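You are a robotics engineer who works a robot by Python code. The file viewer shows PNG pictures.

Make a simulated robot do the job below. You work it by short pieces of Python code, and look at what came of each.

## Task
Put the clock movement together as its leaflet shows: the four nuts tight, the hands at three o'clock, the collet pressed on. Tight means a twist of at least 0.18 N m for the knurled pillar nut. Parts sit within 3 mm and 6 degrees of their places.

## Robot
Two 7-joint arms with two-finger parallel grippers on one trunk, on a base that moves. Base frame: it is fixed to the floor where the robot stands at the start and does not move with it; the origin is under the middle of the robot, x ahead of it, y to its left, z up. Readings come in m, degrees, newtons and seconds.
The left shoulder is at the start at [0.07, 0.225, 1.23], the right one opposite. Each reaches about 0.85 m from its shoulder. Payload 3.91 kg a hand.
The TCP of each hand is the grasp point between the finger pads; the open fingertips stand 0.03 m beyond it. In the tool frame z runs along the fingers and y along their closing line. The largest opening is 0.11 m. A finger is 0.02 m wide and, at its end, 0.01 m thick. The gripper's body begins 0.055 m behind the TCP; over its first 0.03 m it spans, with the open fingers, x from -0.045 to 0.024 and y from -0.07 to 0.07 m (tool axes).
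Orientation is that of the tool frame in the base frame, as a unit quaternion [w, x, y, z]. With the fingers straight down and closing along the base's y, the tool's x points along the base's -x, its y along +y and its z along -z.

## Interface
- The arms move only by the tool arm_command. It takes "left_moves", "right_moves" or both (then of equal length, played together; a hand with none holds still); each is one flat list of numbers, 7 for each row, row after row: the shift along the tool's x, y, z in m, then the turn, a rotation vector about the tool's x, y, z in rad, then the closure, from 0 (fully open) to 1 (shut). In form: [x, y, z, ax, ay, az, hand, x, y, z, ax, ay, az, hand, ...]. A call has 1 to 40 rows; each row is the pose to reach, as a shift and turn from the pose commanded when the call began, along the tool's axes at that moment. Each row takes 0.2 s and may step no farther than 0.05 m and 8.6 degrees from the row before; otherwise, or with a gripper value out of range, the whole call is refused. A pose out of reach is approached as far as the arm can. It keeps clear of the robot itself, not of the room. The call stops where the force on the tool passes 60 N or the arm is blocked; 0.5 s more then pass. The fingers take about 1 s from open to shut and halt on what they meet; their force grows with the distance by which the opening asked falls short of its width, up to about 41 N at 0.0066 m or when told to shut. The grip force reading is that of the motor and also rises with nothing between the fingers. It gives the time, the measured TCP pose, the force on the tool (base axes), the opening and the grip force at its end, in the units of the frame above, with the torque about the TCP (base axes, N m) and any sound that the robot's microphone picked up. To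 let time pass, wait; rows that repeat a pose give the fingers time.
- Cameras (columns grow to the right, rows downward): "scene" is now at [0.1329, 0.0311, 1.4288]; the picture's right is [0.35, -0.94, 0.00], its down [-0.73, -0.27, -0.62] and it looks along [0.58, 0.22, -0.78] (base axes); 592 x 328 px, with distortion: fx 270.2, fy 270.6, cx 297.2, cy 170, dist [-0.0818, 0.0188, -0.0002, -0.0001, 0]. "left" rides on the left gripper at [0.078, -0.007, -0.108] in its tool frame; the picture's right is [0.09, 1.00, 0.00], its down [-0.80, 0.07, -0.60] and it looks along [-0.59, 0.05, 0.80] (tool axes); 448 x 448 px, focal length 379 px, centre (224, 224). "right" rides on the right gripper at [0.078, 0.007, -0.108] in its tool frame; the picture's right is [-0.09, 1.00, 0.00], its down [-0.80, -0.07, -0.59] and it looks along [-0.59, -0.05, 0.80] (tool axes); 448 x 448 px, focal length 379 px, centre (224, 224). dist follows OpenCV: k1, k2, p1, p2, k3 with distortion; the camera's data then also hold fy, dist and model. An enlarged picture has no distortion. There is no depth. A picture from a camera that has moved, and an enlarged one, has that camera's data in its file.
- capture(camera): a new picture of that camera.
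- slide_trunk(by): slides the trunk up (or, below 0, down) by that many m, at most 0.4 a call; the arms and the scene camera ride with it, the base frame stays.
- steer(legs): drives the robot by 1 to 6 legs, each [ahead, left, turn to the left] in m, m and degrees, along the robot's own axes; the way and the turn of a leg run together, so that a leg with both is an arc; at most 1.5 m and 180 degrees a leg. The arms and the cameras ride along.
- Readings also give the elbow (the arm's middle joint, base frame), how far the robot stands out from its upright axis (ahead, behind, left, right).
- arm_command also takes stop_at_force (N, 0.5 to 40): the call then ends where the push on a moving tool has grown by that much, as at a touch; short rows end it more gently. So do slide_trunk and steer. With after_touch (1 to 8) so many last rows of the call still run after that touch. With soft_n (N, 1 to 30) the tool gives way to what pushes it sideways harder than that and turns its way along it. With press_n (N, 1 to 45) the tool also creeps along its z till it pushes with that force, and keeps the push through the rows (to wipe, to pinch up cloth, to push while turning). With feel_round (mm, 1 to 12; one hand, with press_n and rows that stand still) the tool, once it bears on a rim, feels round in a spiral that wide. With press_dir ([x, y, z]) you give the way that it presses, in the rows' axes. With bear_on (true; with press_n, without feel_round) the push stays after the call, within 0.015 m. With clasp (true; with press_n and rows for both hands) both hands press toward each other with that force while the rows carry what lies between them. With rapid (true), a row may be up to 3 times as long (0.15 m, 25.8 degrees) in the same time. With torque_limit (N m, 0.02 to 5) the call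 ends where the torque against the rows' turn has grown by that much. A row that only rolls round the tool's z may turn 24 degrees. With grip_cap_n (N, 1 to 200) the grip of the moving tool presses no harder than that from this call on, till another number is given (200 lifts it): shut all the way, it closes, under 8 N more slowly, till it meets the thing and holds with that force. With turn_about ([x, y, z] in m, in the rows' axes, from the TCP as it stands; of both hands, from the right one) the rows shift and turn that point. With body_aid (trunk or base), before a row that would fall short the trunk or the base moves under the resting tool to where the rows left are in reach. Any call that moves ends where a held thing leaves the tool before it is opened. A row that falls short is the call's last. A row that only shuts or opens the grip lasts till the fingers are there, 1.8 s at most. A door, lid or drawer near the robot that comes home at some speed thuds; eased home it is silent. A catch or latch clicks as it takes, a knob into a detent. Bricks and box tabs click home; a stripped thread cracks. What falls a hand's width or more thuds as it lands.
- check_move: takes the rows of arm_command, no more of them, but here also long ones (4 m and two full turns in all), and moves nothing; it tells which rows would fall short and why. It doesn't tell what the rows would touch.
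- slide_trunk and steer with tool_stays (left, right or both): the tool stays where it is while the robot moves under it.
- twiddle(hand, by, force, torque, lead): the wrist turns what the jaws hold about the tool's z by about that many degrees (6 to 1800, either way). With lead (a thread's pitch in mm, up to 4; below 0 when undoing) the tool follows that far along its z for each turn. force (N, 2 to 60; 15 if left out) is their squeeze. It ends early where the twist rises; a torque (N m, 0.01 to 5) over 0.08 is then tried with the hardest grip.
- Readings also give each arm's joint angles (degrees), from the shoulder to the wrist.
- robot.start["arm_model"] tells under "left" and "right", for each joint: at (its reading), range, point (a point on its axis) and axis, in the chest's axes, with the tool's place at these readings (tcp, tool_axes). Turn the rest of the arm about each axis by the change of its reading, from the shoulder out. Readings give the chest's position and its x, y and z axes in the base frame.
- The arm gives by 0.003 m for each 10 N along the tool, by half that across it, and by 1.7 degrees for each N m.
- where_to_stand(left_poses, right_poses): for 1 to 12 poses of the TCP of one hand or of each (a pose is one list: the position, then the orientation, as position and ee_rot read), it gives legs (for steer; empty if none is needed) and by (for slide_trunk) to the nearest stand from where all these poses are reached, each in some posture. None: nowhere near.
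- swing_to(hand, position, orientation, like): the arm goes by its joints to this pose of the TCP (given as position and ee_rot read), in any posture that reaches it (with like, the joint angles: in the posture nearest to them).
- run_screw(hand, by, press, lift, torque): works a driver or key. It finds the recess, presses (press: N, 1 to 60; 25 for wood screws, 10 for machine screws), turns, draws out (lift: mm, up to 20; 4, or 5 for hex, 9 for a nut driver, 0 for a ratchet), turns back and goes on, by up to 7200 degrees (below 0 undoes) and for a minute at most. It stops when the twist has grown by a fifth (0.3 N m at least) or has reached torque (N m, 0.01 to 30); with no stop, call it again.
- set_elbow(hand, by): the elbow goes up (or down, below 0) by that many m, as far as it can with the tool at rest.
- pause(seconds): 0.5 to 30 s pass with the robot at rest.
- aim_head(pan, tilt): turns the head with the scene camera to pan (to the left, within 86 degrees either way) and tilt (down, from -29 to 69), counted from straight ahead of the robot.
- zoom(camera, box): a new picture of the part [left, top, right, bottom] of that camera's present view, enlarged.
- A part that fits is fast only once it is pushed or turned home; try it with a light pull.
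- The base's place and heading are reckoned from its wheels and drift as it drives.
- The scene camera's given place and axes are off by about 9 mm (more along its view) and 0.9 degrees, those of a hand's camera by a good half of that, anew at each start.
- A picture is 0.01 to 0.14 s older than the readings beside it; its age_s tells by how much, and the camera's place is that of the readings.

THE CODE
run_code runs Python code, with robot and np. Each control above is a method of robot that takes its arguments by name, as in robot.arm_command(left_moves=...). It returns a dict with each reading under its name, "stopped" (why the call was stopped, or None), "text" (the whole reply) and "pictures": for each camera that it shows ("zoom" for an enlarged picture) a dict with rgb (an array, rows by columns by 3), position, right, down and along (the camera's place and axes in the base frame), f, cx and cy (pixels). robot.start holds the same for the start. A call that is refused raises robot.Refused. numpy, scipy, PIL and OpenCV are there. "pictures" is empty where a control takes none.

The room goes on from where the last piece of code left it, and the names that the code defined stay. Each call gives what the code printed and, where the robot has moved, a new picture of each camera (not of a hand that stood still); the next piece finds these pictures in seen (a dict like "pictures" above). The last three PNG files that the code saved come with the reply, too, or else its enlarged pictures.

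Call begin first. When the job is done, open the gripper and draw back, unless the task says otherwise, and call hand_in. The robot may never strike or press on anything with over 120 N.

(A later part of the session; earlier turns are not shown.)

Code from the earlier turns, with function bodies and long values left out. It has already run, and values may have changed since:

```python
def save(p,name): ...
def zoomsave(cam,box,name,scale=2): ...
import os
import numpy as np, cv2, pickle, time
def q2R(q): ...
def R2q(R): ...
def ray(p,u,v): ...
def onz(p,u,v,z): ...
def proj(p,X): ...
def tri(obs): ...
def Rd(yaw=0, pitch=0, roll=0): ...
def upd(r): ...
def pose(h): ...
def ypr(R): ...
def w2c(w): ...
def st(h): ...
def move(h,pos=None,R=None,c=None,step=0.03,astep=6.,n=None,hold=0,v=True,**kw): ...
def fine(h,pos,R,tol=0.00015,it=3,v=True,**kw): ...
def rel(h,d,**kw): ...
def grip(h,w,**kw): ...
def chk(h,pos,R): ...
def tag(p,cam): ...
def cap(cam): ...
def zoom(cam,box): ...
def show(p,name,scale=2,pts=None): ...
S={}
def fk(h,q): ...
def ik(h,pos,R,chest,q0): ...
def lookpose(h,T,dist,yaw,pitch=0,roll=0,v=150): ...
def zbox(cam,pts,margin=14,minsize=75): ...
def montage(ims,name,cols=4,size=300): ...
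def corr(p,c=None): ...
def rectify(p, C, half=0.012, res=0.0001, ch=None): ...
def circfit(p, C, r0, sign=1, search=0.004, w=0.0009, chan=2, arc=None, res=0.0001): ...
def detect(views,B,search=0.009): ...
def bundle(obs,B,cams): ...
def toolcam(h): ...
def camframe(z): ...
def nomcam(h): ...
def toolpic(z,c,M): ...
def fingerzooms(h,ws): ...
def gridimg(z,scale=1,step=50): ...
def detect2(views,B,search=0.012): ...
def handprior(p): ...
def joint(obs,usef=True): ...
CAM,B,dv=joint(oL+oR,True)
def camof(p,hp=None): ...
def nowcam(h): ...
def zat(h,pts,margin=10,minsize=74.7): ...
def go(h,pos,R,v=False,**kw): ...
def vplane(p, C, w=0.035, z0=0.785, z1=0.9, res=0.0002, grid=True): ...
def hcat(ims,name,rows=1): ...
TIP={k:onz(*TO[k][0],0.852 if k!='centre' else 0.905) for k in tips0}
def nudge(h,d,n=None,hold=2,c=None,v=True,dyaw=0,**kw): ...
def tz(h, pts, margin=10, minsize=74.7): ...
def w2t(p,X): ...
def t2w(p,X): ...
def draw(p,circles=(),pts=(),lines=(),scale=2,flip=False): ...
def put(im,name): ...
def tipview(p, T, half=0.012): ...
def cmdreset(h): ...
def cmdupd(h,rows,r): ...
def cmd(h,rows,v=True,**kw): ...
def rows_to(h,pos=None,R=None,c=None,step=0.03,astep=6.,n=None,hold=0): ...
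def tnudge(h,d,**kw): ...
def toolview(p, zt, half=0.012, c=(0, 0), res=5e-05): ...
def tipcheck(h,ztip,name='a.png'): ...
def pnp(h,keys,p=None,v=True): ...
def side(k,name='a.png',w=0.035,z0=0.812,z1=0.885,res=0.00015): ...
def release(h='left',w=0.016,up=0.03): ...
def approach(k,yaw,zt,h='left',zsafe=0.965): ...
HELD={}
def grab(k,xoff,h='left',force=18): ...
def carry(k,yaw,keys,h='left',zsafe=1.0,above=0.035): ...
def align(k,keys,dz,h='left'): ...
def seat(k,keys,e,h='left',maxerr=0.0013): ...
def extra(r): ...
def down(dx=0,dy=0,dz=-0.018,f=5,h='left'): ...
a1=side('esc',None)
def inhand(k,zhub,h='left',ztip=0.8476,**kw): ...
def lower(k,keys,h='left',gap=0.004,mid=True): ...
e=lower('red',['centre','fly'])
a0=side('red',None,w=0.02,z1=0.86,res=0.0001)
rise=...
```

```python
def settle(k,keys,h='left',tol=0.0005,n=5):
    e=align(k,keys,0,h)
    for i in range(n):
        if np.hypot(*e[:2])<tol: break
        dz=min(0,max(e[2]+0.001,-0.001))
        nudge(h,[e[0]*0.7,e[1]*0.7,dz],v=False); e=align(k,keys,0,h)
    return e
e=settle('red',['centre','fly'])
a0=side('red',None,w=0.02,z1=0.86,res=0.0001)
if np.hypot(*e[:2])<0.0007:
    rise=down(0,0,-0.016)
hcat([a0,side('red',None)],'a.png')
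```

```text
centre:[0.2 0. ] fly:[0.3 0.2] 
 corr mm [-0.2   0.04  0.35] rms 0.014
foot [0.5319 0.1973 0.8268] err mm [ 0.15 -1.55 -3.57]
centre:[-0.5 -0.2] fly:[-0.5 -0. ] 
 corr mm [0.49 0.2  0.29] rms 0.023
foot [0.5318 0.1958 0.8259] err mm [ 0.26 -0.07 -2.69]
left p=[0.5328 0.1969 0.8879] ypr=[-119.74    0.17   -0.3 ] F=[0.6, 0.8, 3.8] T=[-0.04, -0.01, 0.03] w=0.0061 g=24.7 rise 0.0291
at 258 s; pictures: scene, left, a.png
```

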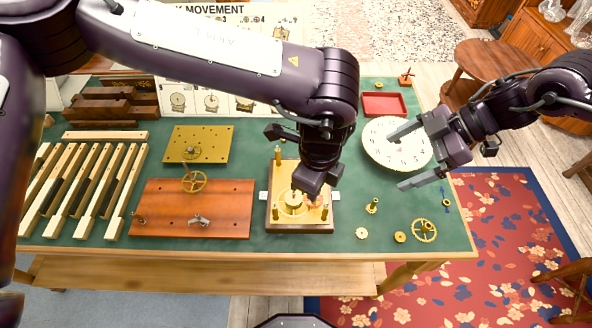

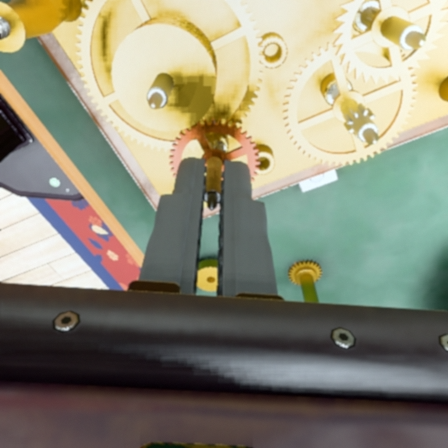

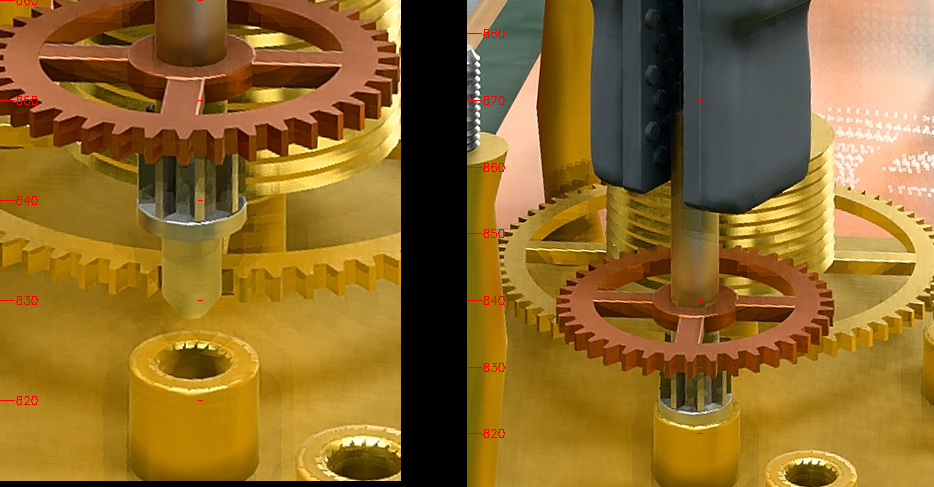

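```python
release(); side('red')
p=approach('anchor',-150,0.857,zsafe=0.96)
```

```text
left p=[0.4938 0.4402 0.8566] ypr=[-149.87   -0.11   -0.03] F=[-0.1, 0.0, -1.3] T=[-0.02, -0.01, 0.02] w=0.0279 g=0.0 | stopped: None | 
hand [0.4933 0.4413 0.8571] zt 0.0094
at 269 s; pictures: scene, left, a.png, b.png
```

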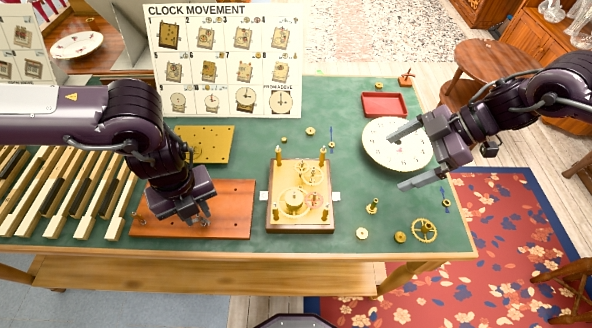

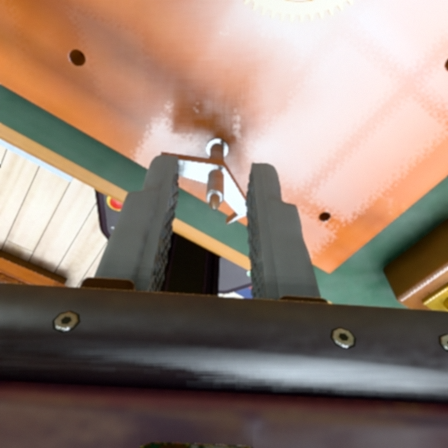

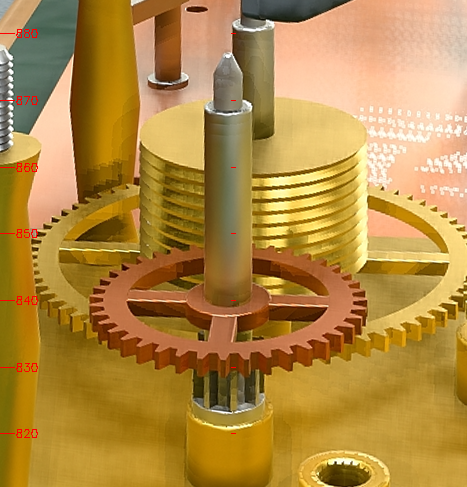

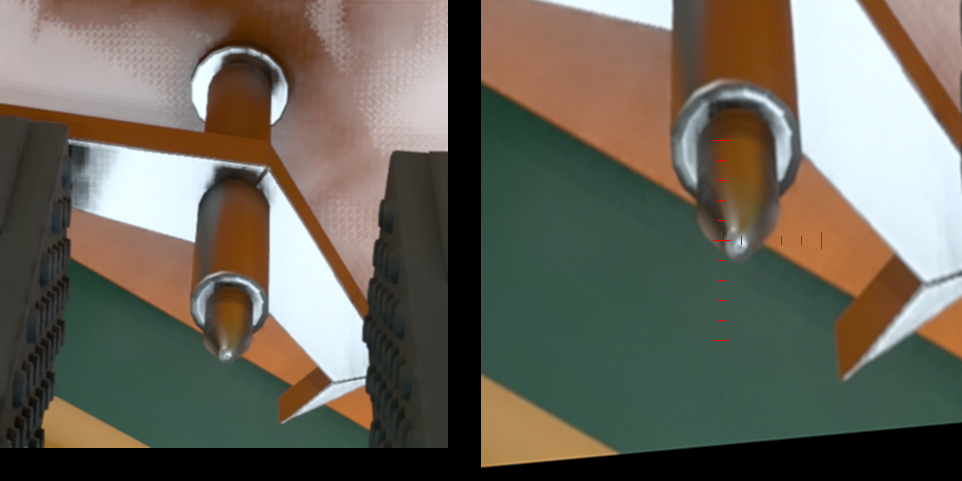

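```python
tnudge('left',[0,0.0008,0],v=False)
grip('left',0.012,v=False)
grab('anchor',-0.0002,force=18)
e=carry('anchor',-150,['anchor','centre'],above=0.022,zsafe=0.975)
inhand('anchor',0.822)
```

```text
left p=[0.4942 0.4399 0.8562] ypr=[-149.98    0.19    0.17] F=[1.3, -0.1, -1.2] T=[-0.01, -0.1, 0.01] w=0.0059 g=23.3 | stopped: None | 
left p=[0.4928 0.4411 0.8766] ypr=[-149.98    0.11    0.03] F=[0.1, 0.5, -1.2] T=[0.02, -0.01, 0.05] w=0.0059 g=23.3 | stopped: None | 
left p=[0.6403 0.2231 0.9173] ypr=[-149.87    0.11    0.03] F=[-0.3, 0.1, -0.5] T=[0.01, 0.0, -0.02] w=0.0059 g=23.2 | stopped: None | 
anchor:[0. 1.] centre:[0.4 1.7]! 
 corr mm [ 0.01 -0.96  0.1 ] rms 0.001
foot [0.6412 0.2221 0.8447] err mm [  0.83  -0.02 -21.45]
at 281 s; pictures: scene, left, a.png
```

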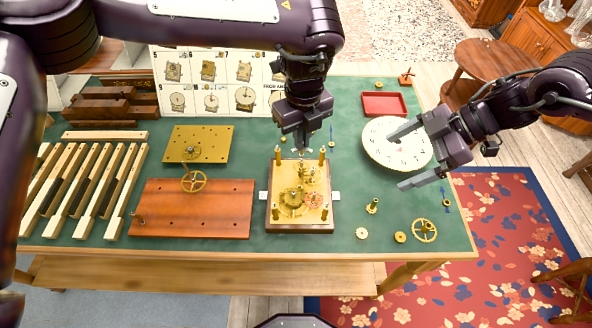

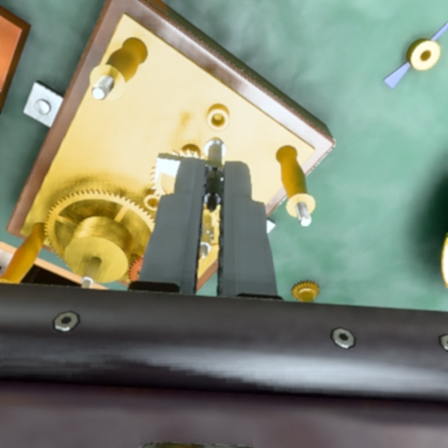

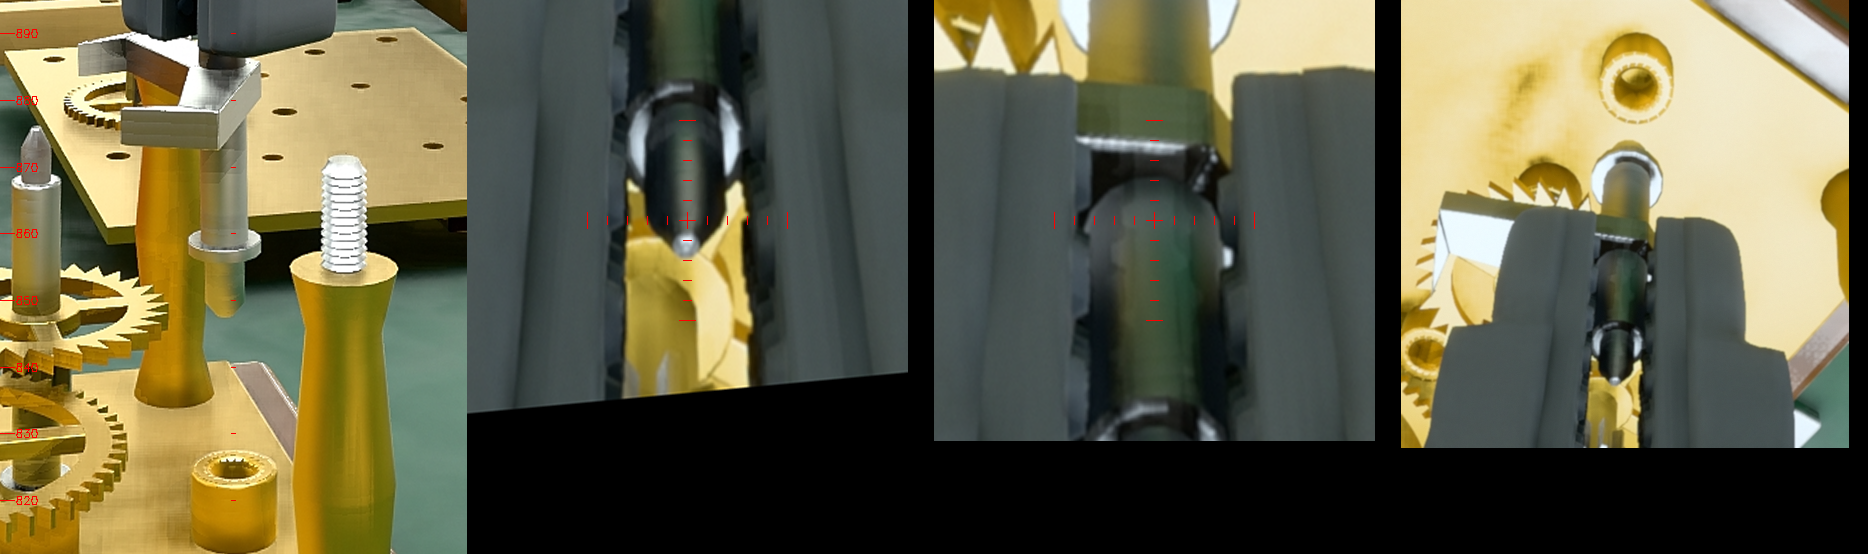

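```python
HELD['foot'][0]=-0.0010
e=align('anchor',['anchor'],0)
nudge('left',[e[0],e[1],-0.008],n=4,v=False)
e=align('anchor',['anchor'],0)
nudge('left',[e[0]*.8,e[1]*.8,e[2]+0.003],n=8,stop_at_force=3)
def final(k,h='left'):
    p=tz(h,[[0,0,0.05],[0,0,0.10]],margin=20)
    zt=p['hp'][0][2]-B[k][2]
    hcat([side(k,None,w=0.02,z1=0.86,res=0.0001),toolview(p,zt,half=0.016,c=(HELD['foot'][0],0),res=0.00006)],'a.png')
    print('prior foot err mm',((B[k]-t2w(p,HELD['foot']))*1000).round(2))
final('anchor')
```

```text
anchor:[0.1 1. ] 
 corr mm [-0.02 -0.96  0.11] rms 0.001
foot [0.6404 0.2218 0.8447] err mm [  1.55   0.37 -21.45]
anchor:[0.4 0.7] 
 corr mm [-0.32 -0.63  0.2 ] rms 0.003
foot [0.6412 0.2219 0.8367] err mm [  0.74   0.18 -13.43]
left p=[0.6425 0.2217 0.9002] ypr=[-149.98    0.11    0.03] F=[-0.3, 0.1, -0.5] T=[-0.03, 0.0, -0.02] w=0.0059 g=23.2 | stopped: None | 
prior foot err mm [ 0.23 -0.   -3.49]
at 285 s; pictures: scene, left, a.png
```

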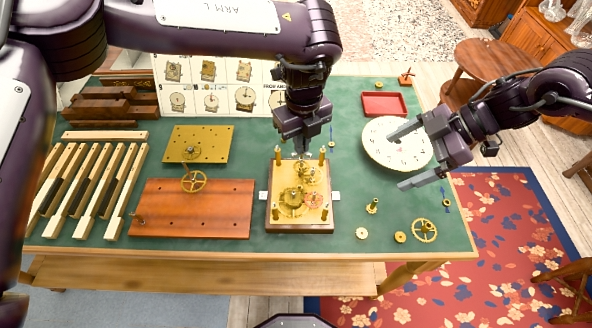

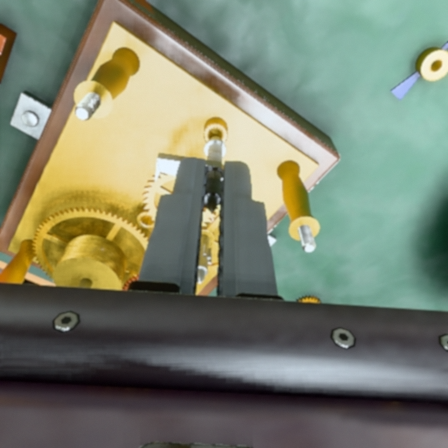

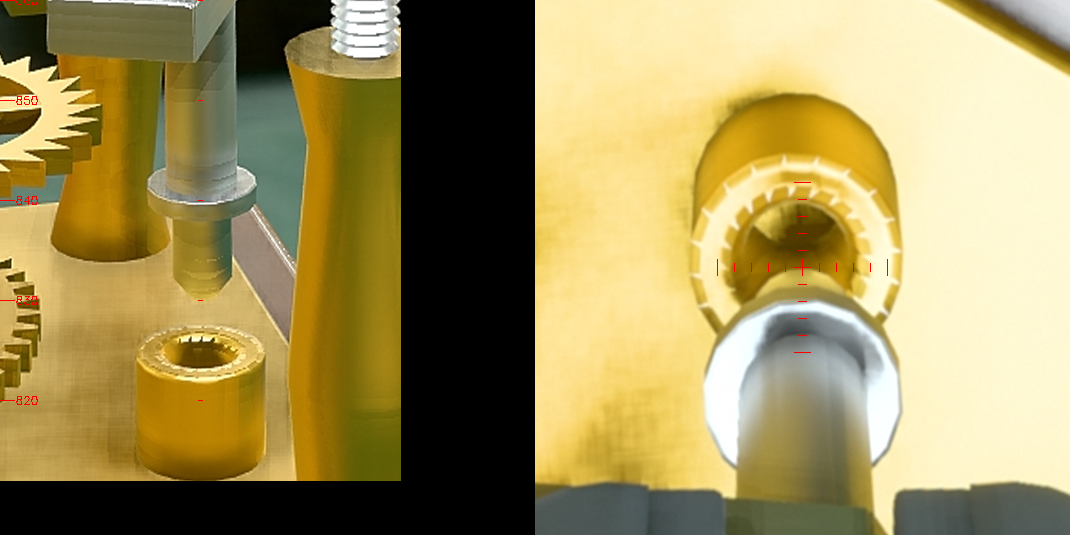

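```python
rise=down(0,0.0002,-0.018)
a1=side('anchor',None,w=0.04)
if rise<0.0315:
    release(); hcat([a1,side('anchor',None,w=0.04)],'a.png')
    p=approach('fly',-84,0.857,zsafe=0.97)
else: put(a1,'a.png')
```

```text
left p=[0.642  0.2228 0.8862] ypr=[-149.87    0.19    0.17] F=[-0.8, -0.4, 1.9] T=[-0.02, -0.02, 0.0] w=0.0059 g=23.0 | stopped: stopped in row 19 (left hand): the force on the tool changed by as much as was asked; the commanded pose now lies on the row's line, as far along as the tool got | 
left p=[0.6419 0.2228 0.8862] ypr=[-149.87    0.19    0.17] F=[0.0, 0.2, 0.7] T=[0.0, -0.04, -0.01] w=0.0059 g=23.2 rise 0.0296
NOT DONE: left hand would fall short: row 13 (row 13: joint 3, 5 at its end (1 is at the shoulder); short by 0.012 m and 2.0 degrees; another posture of the arm reaches the last pose; with body_aid the robot looks for a place from which the rows are in reach)
at 293 s; pictures: scene, left, a.png
```

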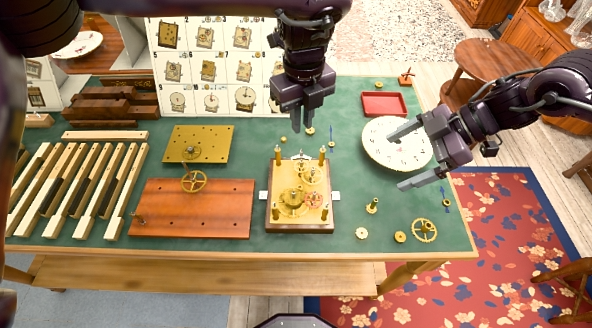

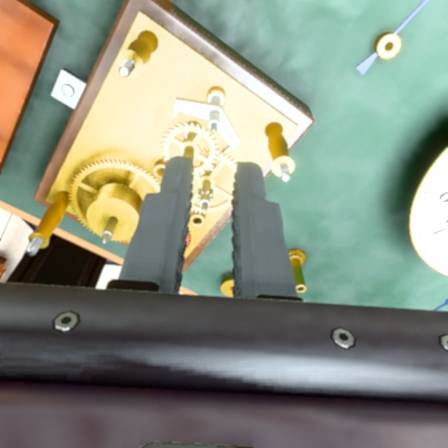

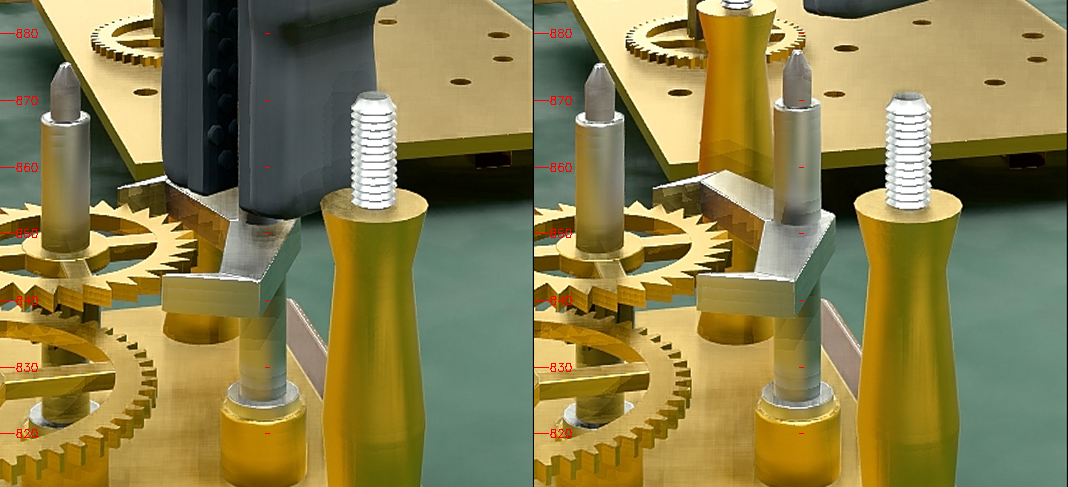

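```python
go('left',[0.52,0.42,0.96],Rd(-84),c=w2c(0.028),v=True);print(S['left_joint angles'])
for z in (0.94,0.91,0.887,0.857): chk('left',[*TIP['fly'][:2],z],Rd(-84))
for dz in (0,0.03,0.06):
  for z in (0.91,0.857):
    q,e_,m=ik('left',np.array([*TIP['fly'][:2],z]),Rd(-84),np.array(S['chest position'])+[0,0,dz],np.array(S['left_joint angles']));print(dz,z,q.round(0),e_,m)
```

```text
left p=[0.5205 0.419  0.9604] ypr=[-83.84  -0.16  -0.01] F=[0.3, -0.3, 0.0] T=[0.01, 0.03, -0.02] w=0.0282 g=0.0 | stopped: None | 
[127.7, 45.0, -119.8, 123.6, -74.8, 20.1, 80.4]
every row is in reach
every row is in reach
every row is in reach
every row is in reach
0 0.91 [ 130.   76. -130.  123.  -84.    7.   50.] 0.0026361469526644454 0.20013571824301835
0 0.857 [ 111.   77. -121.  120.  -79.   -1.   48.] 0.001633469717432422 5.245568812516467
0.03 0.91 [ 119.   77. -125.  122.  -81.    2.   49.] 0.00199853392049481 2.9008744491818845
0.03 0.857 [ 101.   77. -116.  118.  -75.   -5.   46.] 0.0012710929308026987 8.537652368589875
0.06 0.91 [ 109.   77. -120.  120.  -78.   -2.   48.] 0.0015393773955123887 5.994489950233046
0.06 0.857 [  91.   76. -110.  116.  -72.   -8.   45.] 0.0009878517618105004 11.962456781825551
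at 297 s; pictures: scene, left
```

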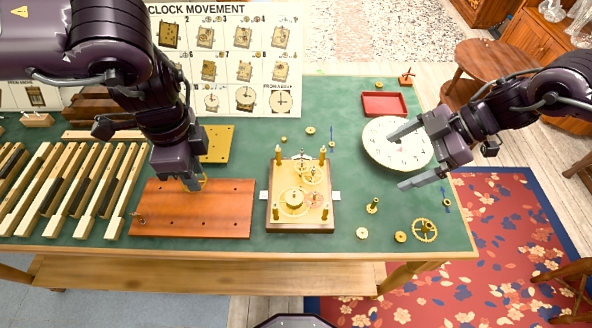

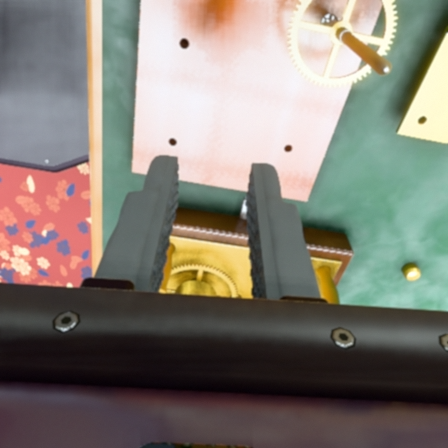

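```python
go('left',[*TIP['fly'][:2],0.90],Rd(-84))
move('left',[*TIP['fly'][:2],0.857],Rd(-84),step=0.006,hold=2,stop_at_force=4)
p=tipcheck('left',TIP['fly'][2],'b.png')
```

```text
left p=[0.4931 0.5772 0.8571] ypr=[-84.     0.15   0.17] F=[-0.5, -0.5, 0.0] T=[-0.03, -0.01, -0.02] w=0.0282 g=0.1 | stopped: None | 
hand [0.4934 0.5774 0.857 ] zt 0.0093
at 302 s; pictures: scene, left, b.png
```

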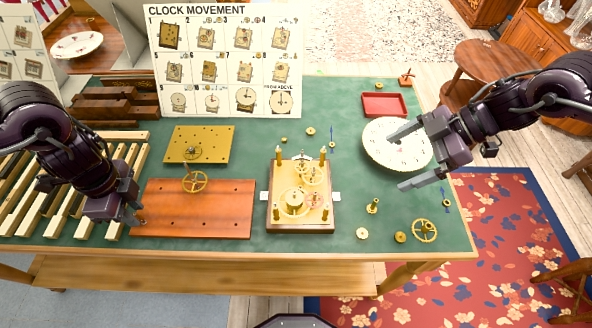

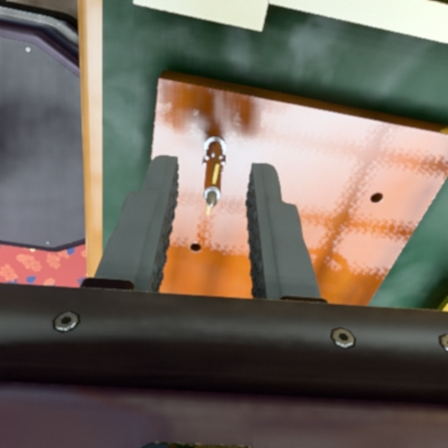

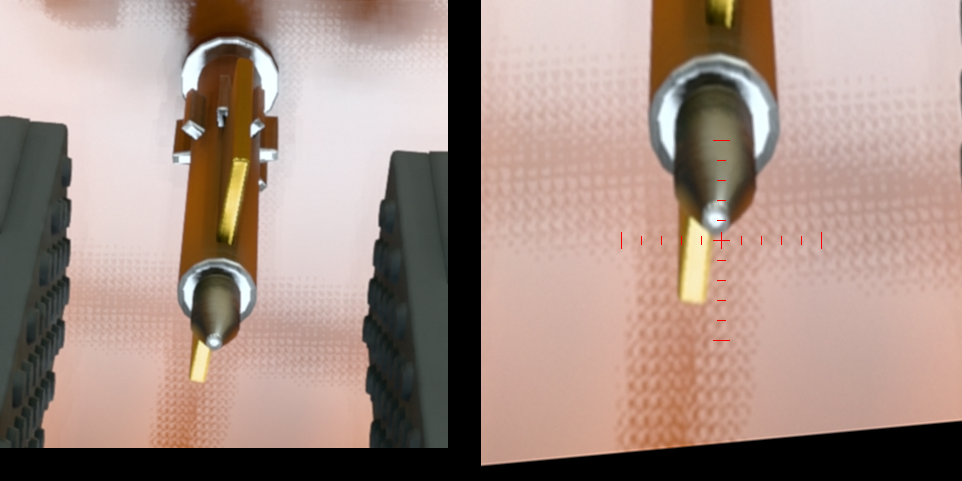

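```python
grip('left',0.012,v=False)
grab('fly',0.0008,force=18)
go('left',[*TIP['fly'][:2],0.905],Rd(-84))
go('left',[0.50,0.40,0.975],Rd(-84))
e=carry('fly',-84,['fly','centre'],above=0.024,zsafe=0.975)
inhand('fly',0.836)
```

```text
left p=[0.4929 0.5774 0.8574] ypr=[-84.    -0.32  -0.18] F=[0.2, 0.4, 0.3] T=[0.0, 0.0, -0.01] w=0.0061 g=23.1 | stopped: None | 
left p=[0.4914 0.5793 0.8781] ypr=[-84.    -0.32  -0.18] F=[0.5, 0.2, 0.2] T=[0.02, 0.0, -0.03] w=0.0061 g=23.7 | stopped: None | 
left p=[0.5494 0.176  0.9236] ypr=[-84.     0.25  -0.07] F=[0.2, 0.0, 0.0] T=[-0.04, 0.0, 0.0] w=0.0061 g=23.9 | stopped: None | 
fly:[-0.8 -0.6] centre:[-0.9 -0.6] 
 corr mm [0.76 0.67 0.33] rms 0.031
foot [0.5506 0.1782 0.8495] err mm [ -0.72  -0.36 -26.23]
at 317 s; pictures: scene, left, a.png
```

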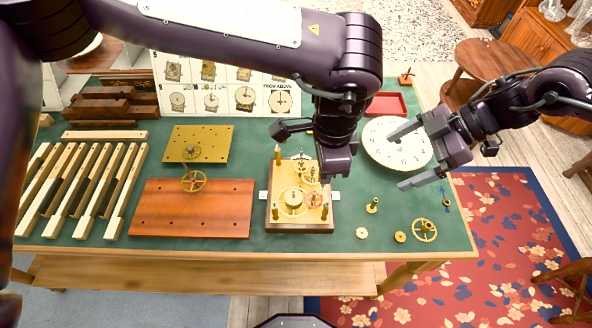

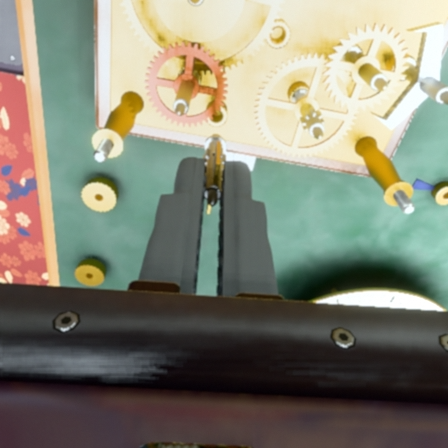

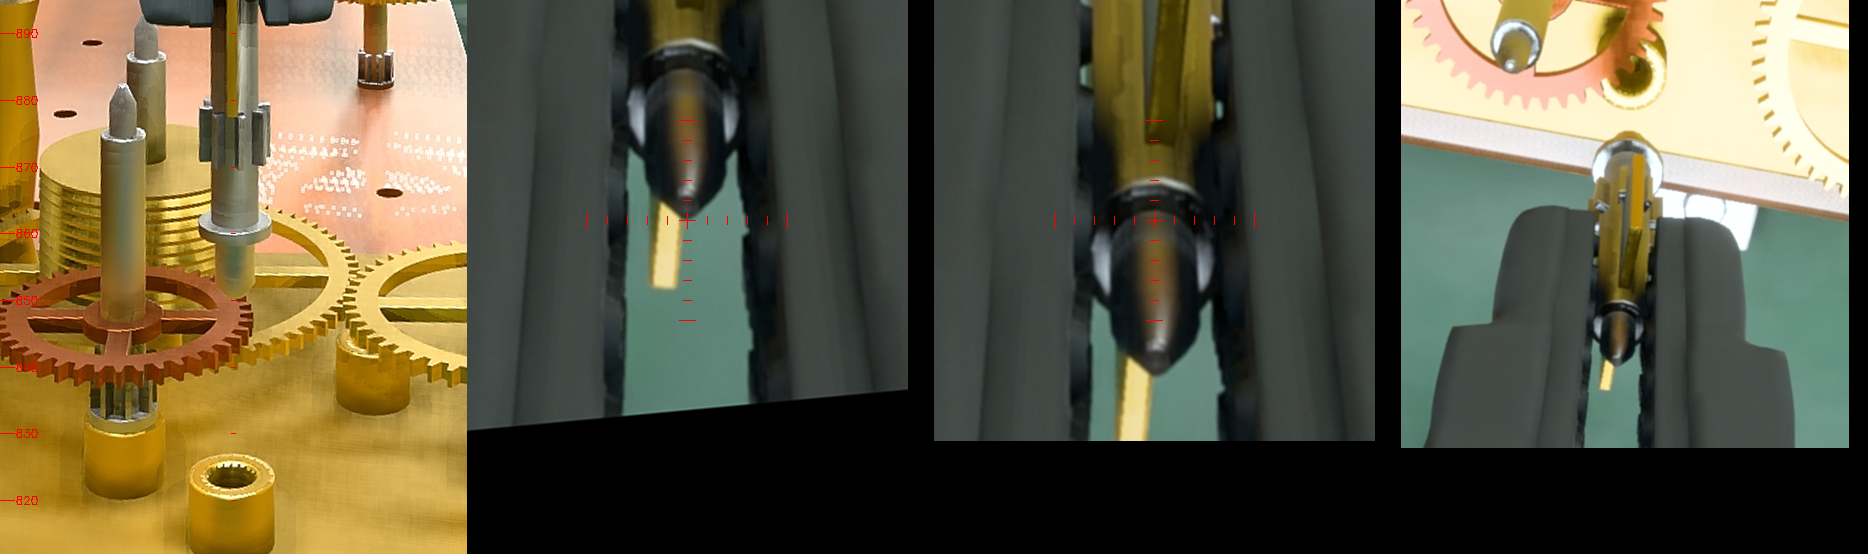

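```python
HELD['foot'][0]=0.0008
e=lower('fly',['fly','centre'])
if e is not None:
    e=settle('fly',['centre'],tol=0.0006,n=3)
final('fly')
```

```text
fly:[-0.8 -0.6] centre:[-0.9 -0.6] 
 corr mm [0.77 0.68 0.34] rms 0.035
foot [0.5506 0.1782 0.8495] err mm [ -0.72  -0.36 -26.23]
fly:[-0.5 -0.7] centre:[-0.5 -0.9] 
 corr mm [0.45 0.86 0.27] rms 0.025
foot [0.5503 0.1784 0.842 ] err mm [ -0.42  -0.6  -18.73]
fly:[0.6 0.6]! centre:[0.2 0.1] 
 corr mm [-0.19 -0.13 -0.01] rms 0.002
foot [0.5503 0.1777 0.8284] err mm [-0.43  0.08 -5.13]
centre:[0.2 0. ] 
 corr mm [-0.16 -0.02 -0.02] rms 0.001
foot [0.5503 0.1778 0.8284] err mm [-0.46 -0.05 -5.12]
prior foot err mm [-0.62 -0.06 -5.14]
at 320 s; pictures: scene, left, a.png
```

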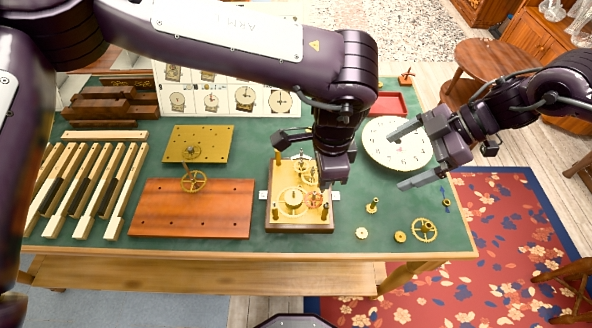

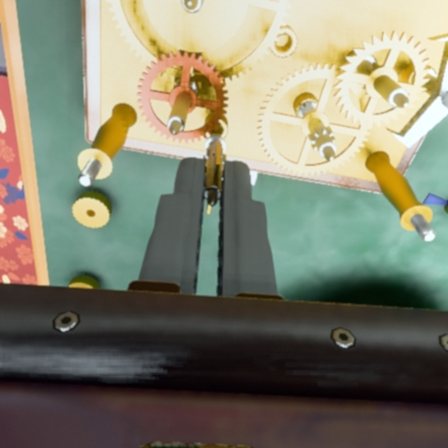

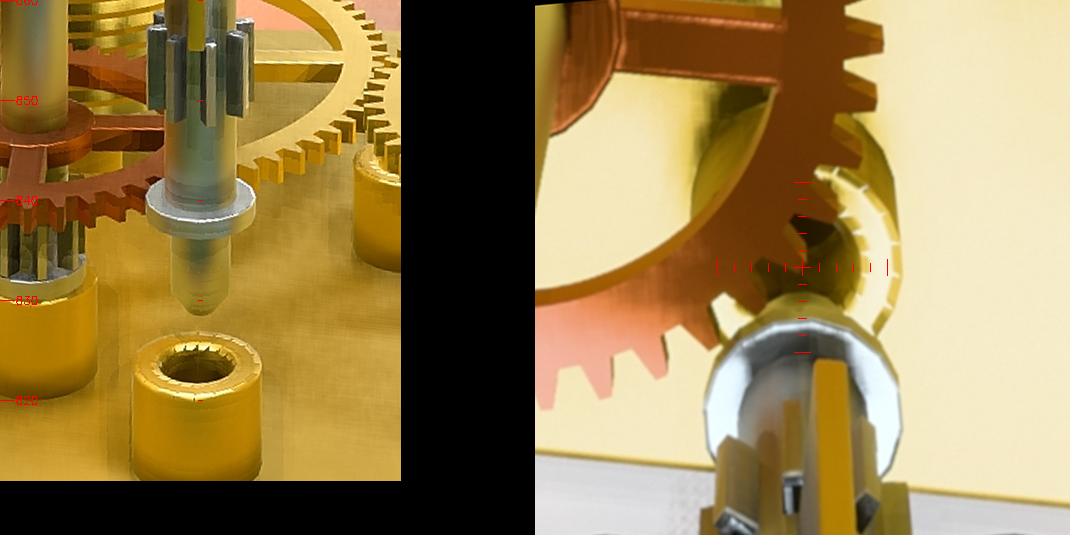

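```python
rise=down(-0.0004,0,-0.020)
a1=side('fly',None,w=0.04)
if rise<0.0315:
    release(w=0.014); hcat([a1,side('fly',None,w=0.04)],'a.png')
    p0=pose('left')[0];move('left',[p0[0],p0[1],0.97],None,v=False)
    go('left',[*TIP['centre'][:2],0.97],Rd(-60),c=w2c(0.028))
    move('left',[*TIP['centre'][:2],0.890],Rd(-60),step=0.008,hold=2,stop_at_force=4)
    p=tz('left',[[0,0,-0.02],[0,0,0.07]],margin=20);zt=p['hp'][0][2]
    hcat([np.asarray(p['rgb']),toolview(p,zt-0.9062),toolview(p,zt-0.8395)],'b.png')
else: put(a1,'a.png')
```

```text
left p=[0.5511 0.1748 0.8973] ypr=[-84.     0.25  -0.07] F=[0.5, 0.3, 0.8] T=[0.0, -0.02, 0.02] w=0.0061 g=23.4 | stopped: stopped in row 10 (left hand): the force on the tool changed by as much as was asked; the commanded pose now lies on the row's line, as far along as the tool got | 
left p=[0.5511 0.1748 0.8973] ypr=[-84.     0.25  -0.07] F=[-0.2, 0.7, 0.8] T=[0.02, -0.02, 0.01] w=0.0061 g=24.0 rise 0.0396
at 323 s; pictures: scene, left, a.png
```

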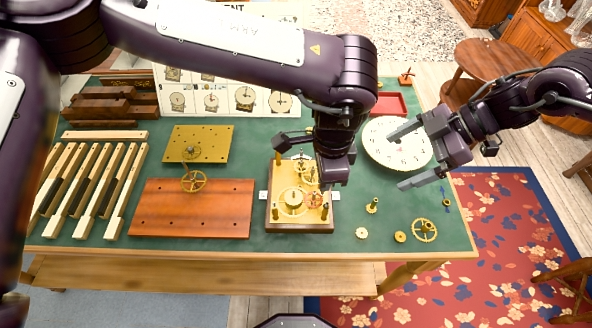

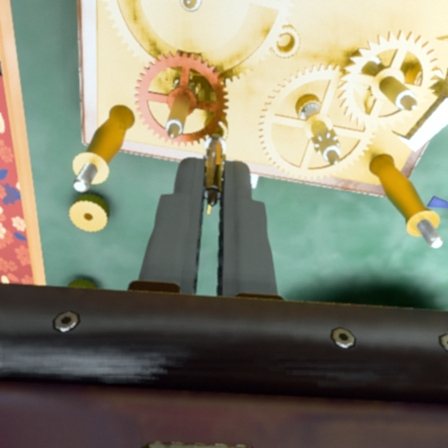

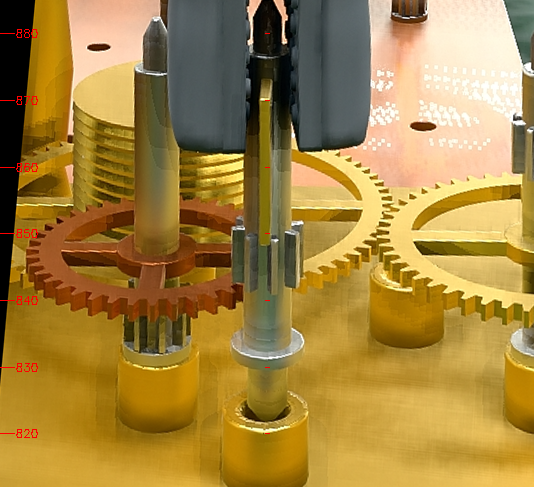

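```python
e=align('fly',['centre'],0)
final('fly')
nudge('left',[e[0],e[1],0.0015])
e=align('fly',['centre'],0)
os.replace('a.png','b.png');final('fly')
```

```text
centre:[ 0.7 -0. ] 
 corr mm [-0.66  0.03 -0.08] rms 0.002
foot [0.5505 0.1766 0.8222] err mm [-0.62  1.21  1.04]
prior foot err mm [-1.29  1.24  0.95]
left p=[0.5501 0.1769 0.8974] ypr=[-84.     0.25  -0.07] F=[0.4, -0.2, -0.6] T=[-0.01, 0.0, 0.04] w=0.0061 g=23.5 | stopped: None | 
centre:[0.1 0.2] 
 corr mm [-0.11 -0.16  0.01] rms 0.002
foot [0.5505 0.178  0.8227] err mm [-0.61 -0.19  0.59]
prior foot err mm [-0.72 -0.35  0.6 ]
at 324 s; pictures: scene, b.png, a.png
```

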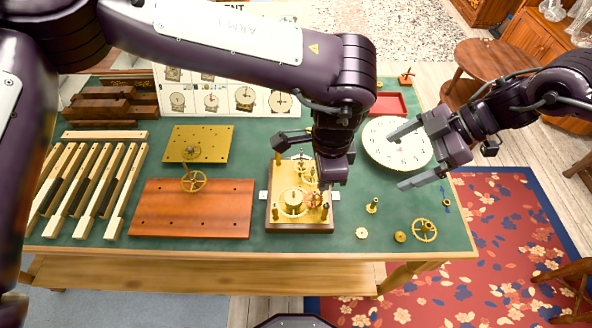

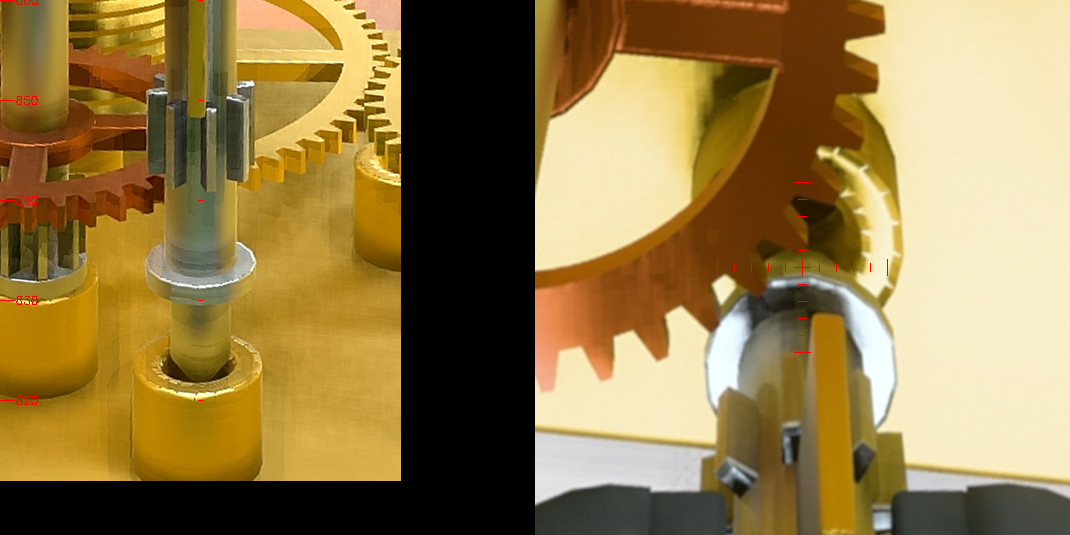

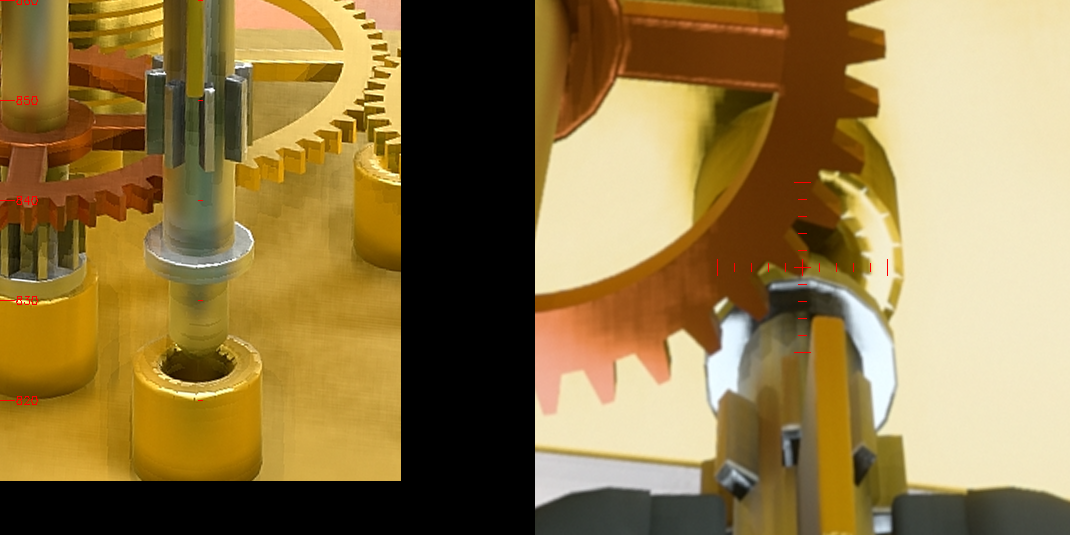

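```python
rise=down(0,0.0003,-0.015,f=6)
a1=side('fly',None,w=0.04)
if rise<0.0315:
    release(w=0.014); hcat([a1,side('fly',None,w=0.04)],'a.png')
    p0=pose('left')[0];move('left',[p0[0],p0[1],0.97],None,v=False)
    go('left',[*TIP['centre'][:2],0.97],Rd(-60),c=w2c(0.028))
    move('left',[*TIP['centre'][:2],0.890],Rd(-60),step=0.008,hold=2,stop_at_force=4)
    p=tz('left',[[0,0,-0.02],[0,0,0.07]],margin=20);zt=p['hp'][0][2]
    hcat([np.asarray(p['rgb']),toolview(p,zt-0.9062),toolview(p,zt-0.8395)],'b.png')
else: put(a1,'a.png')
```

```text
left p=[0.5484 0.1776 0.8871] ypr=[-84.     0.07   0.25] F=[1.3, -1.3, 0.9] T=[-0.03, -0.12, -0.02] w=0.0061 g=23.9 | stopped: stopped in row 15 (left hand): the force on the tool changed by as much as was asked; the commanded pose now lies on the row's line, as far along as the tool got | 
left p=[0.5484 0.1776 0.8871] ypr=[-84.     0.07   0.25] F=[1.9, -0.9, 1.1] T=[-0.05, -0.1, 0.0] w=0.0061 g=24.0 rise 0.0294
left p=[0.5814 0.474  0.8923] ypr=[-59.75  -0.24   0.27] F=[-0.6, -0.1, -0.1] T=[-0.03, -0.05, -0.02] w=0.0281 g=0.0 | stopped: None |
at 339 s; pictures: scene, left, a.png, b.png
```

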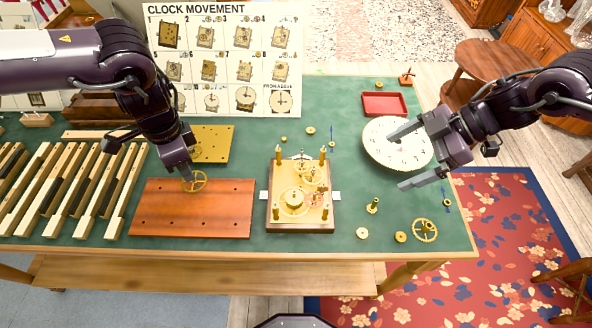

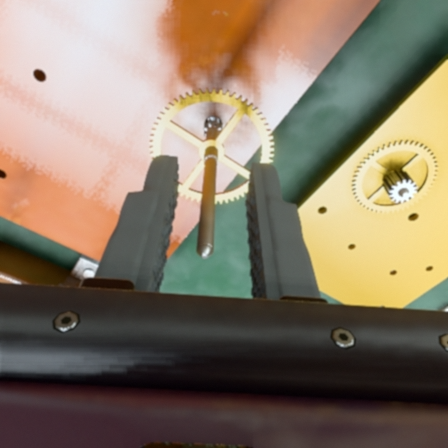

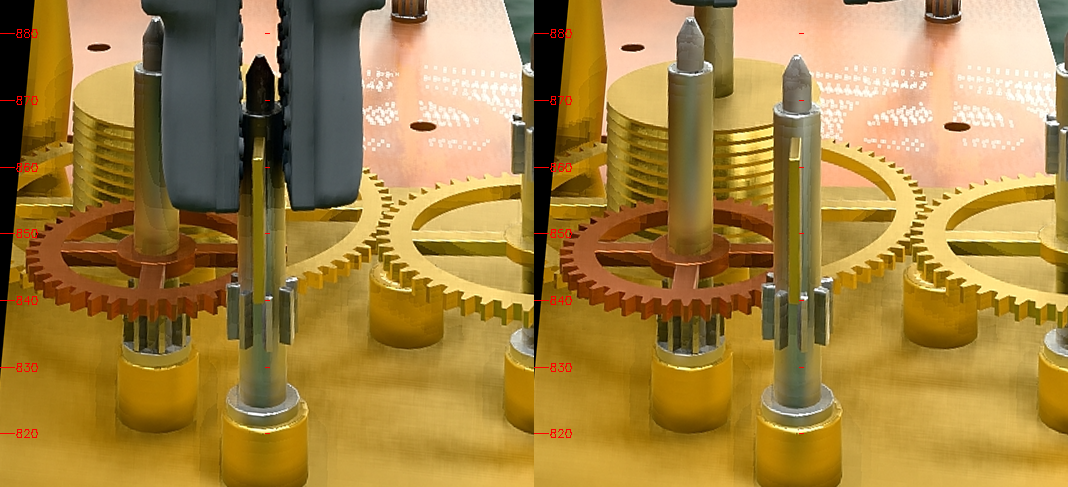

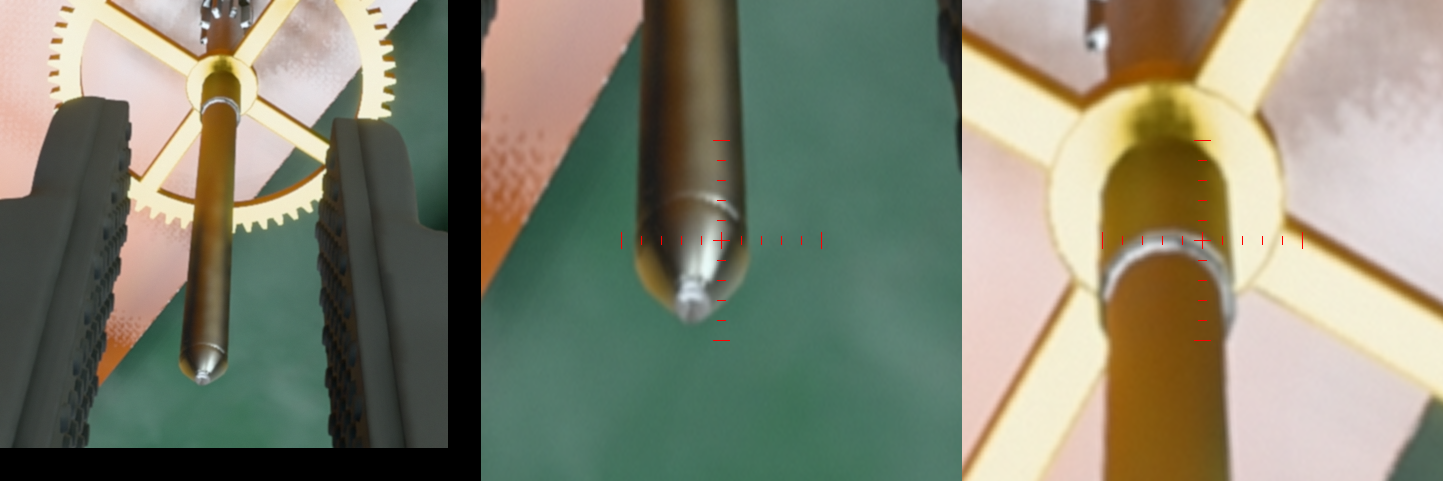

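```python
tnudge('left',[-0.003,-0.0013,0],v=False)
grip('left',0.012,v=False)
p=tz('left',[[0,0,-0.02],[0,0,0.07]],margin=20);zt=p['hp'][0][2]
hcat([toolview(p,zt-0.9062),toolview(p,zt-0.8395)],'b.png')
grab('centre',0.0,force=20)
e=carry('centre',-60,['centre'],above=0.028,zsafe=1.01)
inhand('centre',0.829,ztip=0.9062,w=0.04)
```

```text
left p=[0.5818 0.4697 0.8926] ypr=[-59.9   -0.04   0.16] F=[-0.1, 0.1, 2.5] T=[-0.02, 0.0, 0.05] w=0.0051 g=19.5 | stopped: None | 
left p=[0.582  0.4715 0.9123] ypr=[-59.9    0.1   -0.06] F=[0.3, -0.3, -1.4] T=[0.0, -0.01, 0.04] w=0.0051 g=19.1 | stopped: None | 
left p=[0.5733 0.2238 0.96  ] ypr=[-59.9    0.1   -0.06] F=[0.6, 0.0, -0.3] T=[-0.02, -0.03, -0.02] w=0.0051 g=18.9 | stopped: None | 
centre:[0.9 0.4] 
 corr mm [-0.85 -0.34 -0.  ] rms 0.005
foot [0.5729 0.2245 0.8514] err mm [ -0.19   0.43 -28.18]
at 351 s; pictures: scene, left, b.png
```

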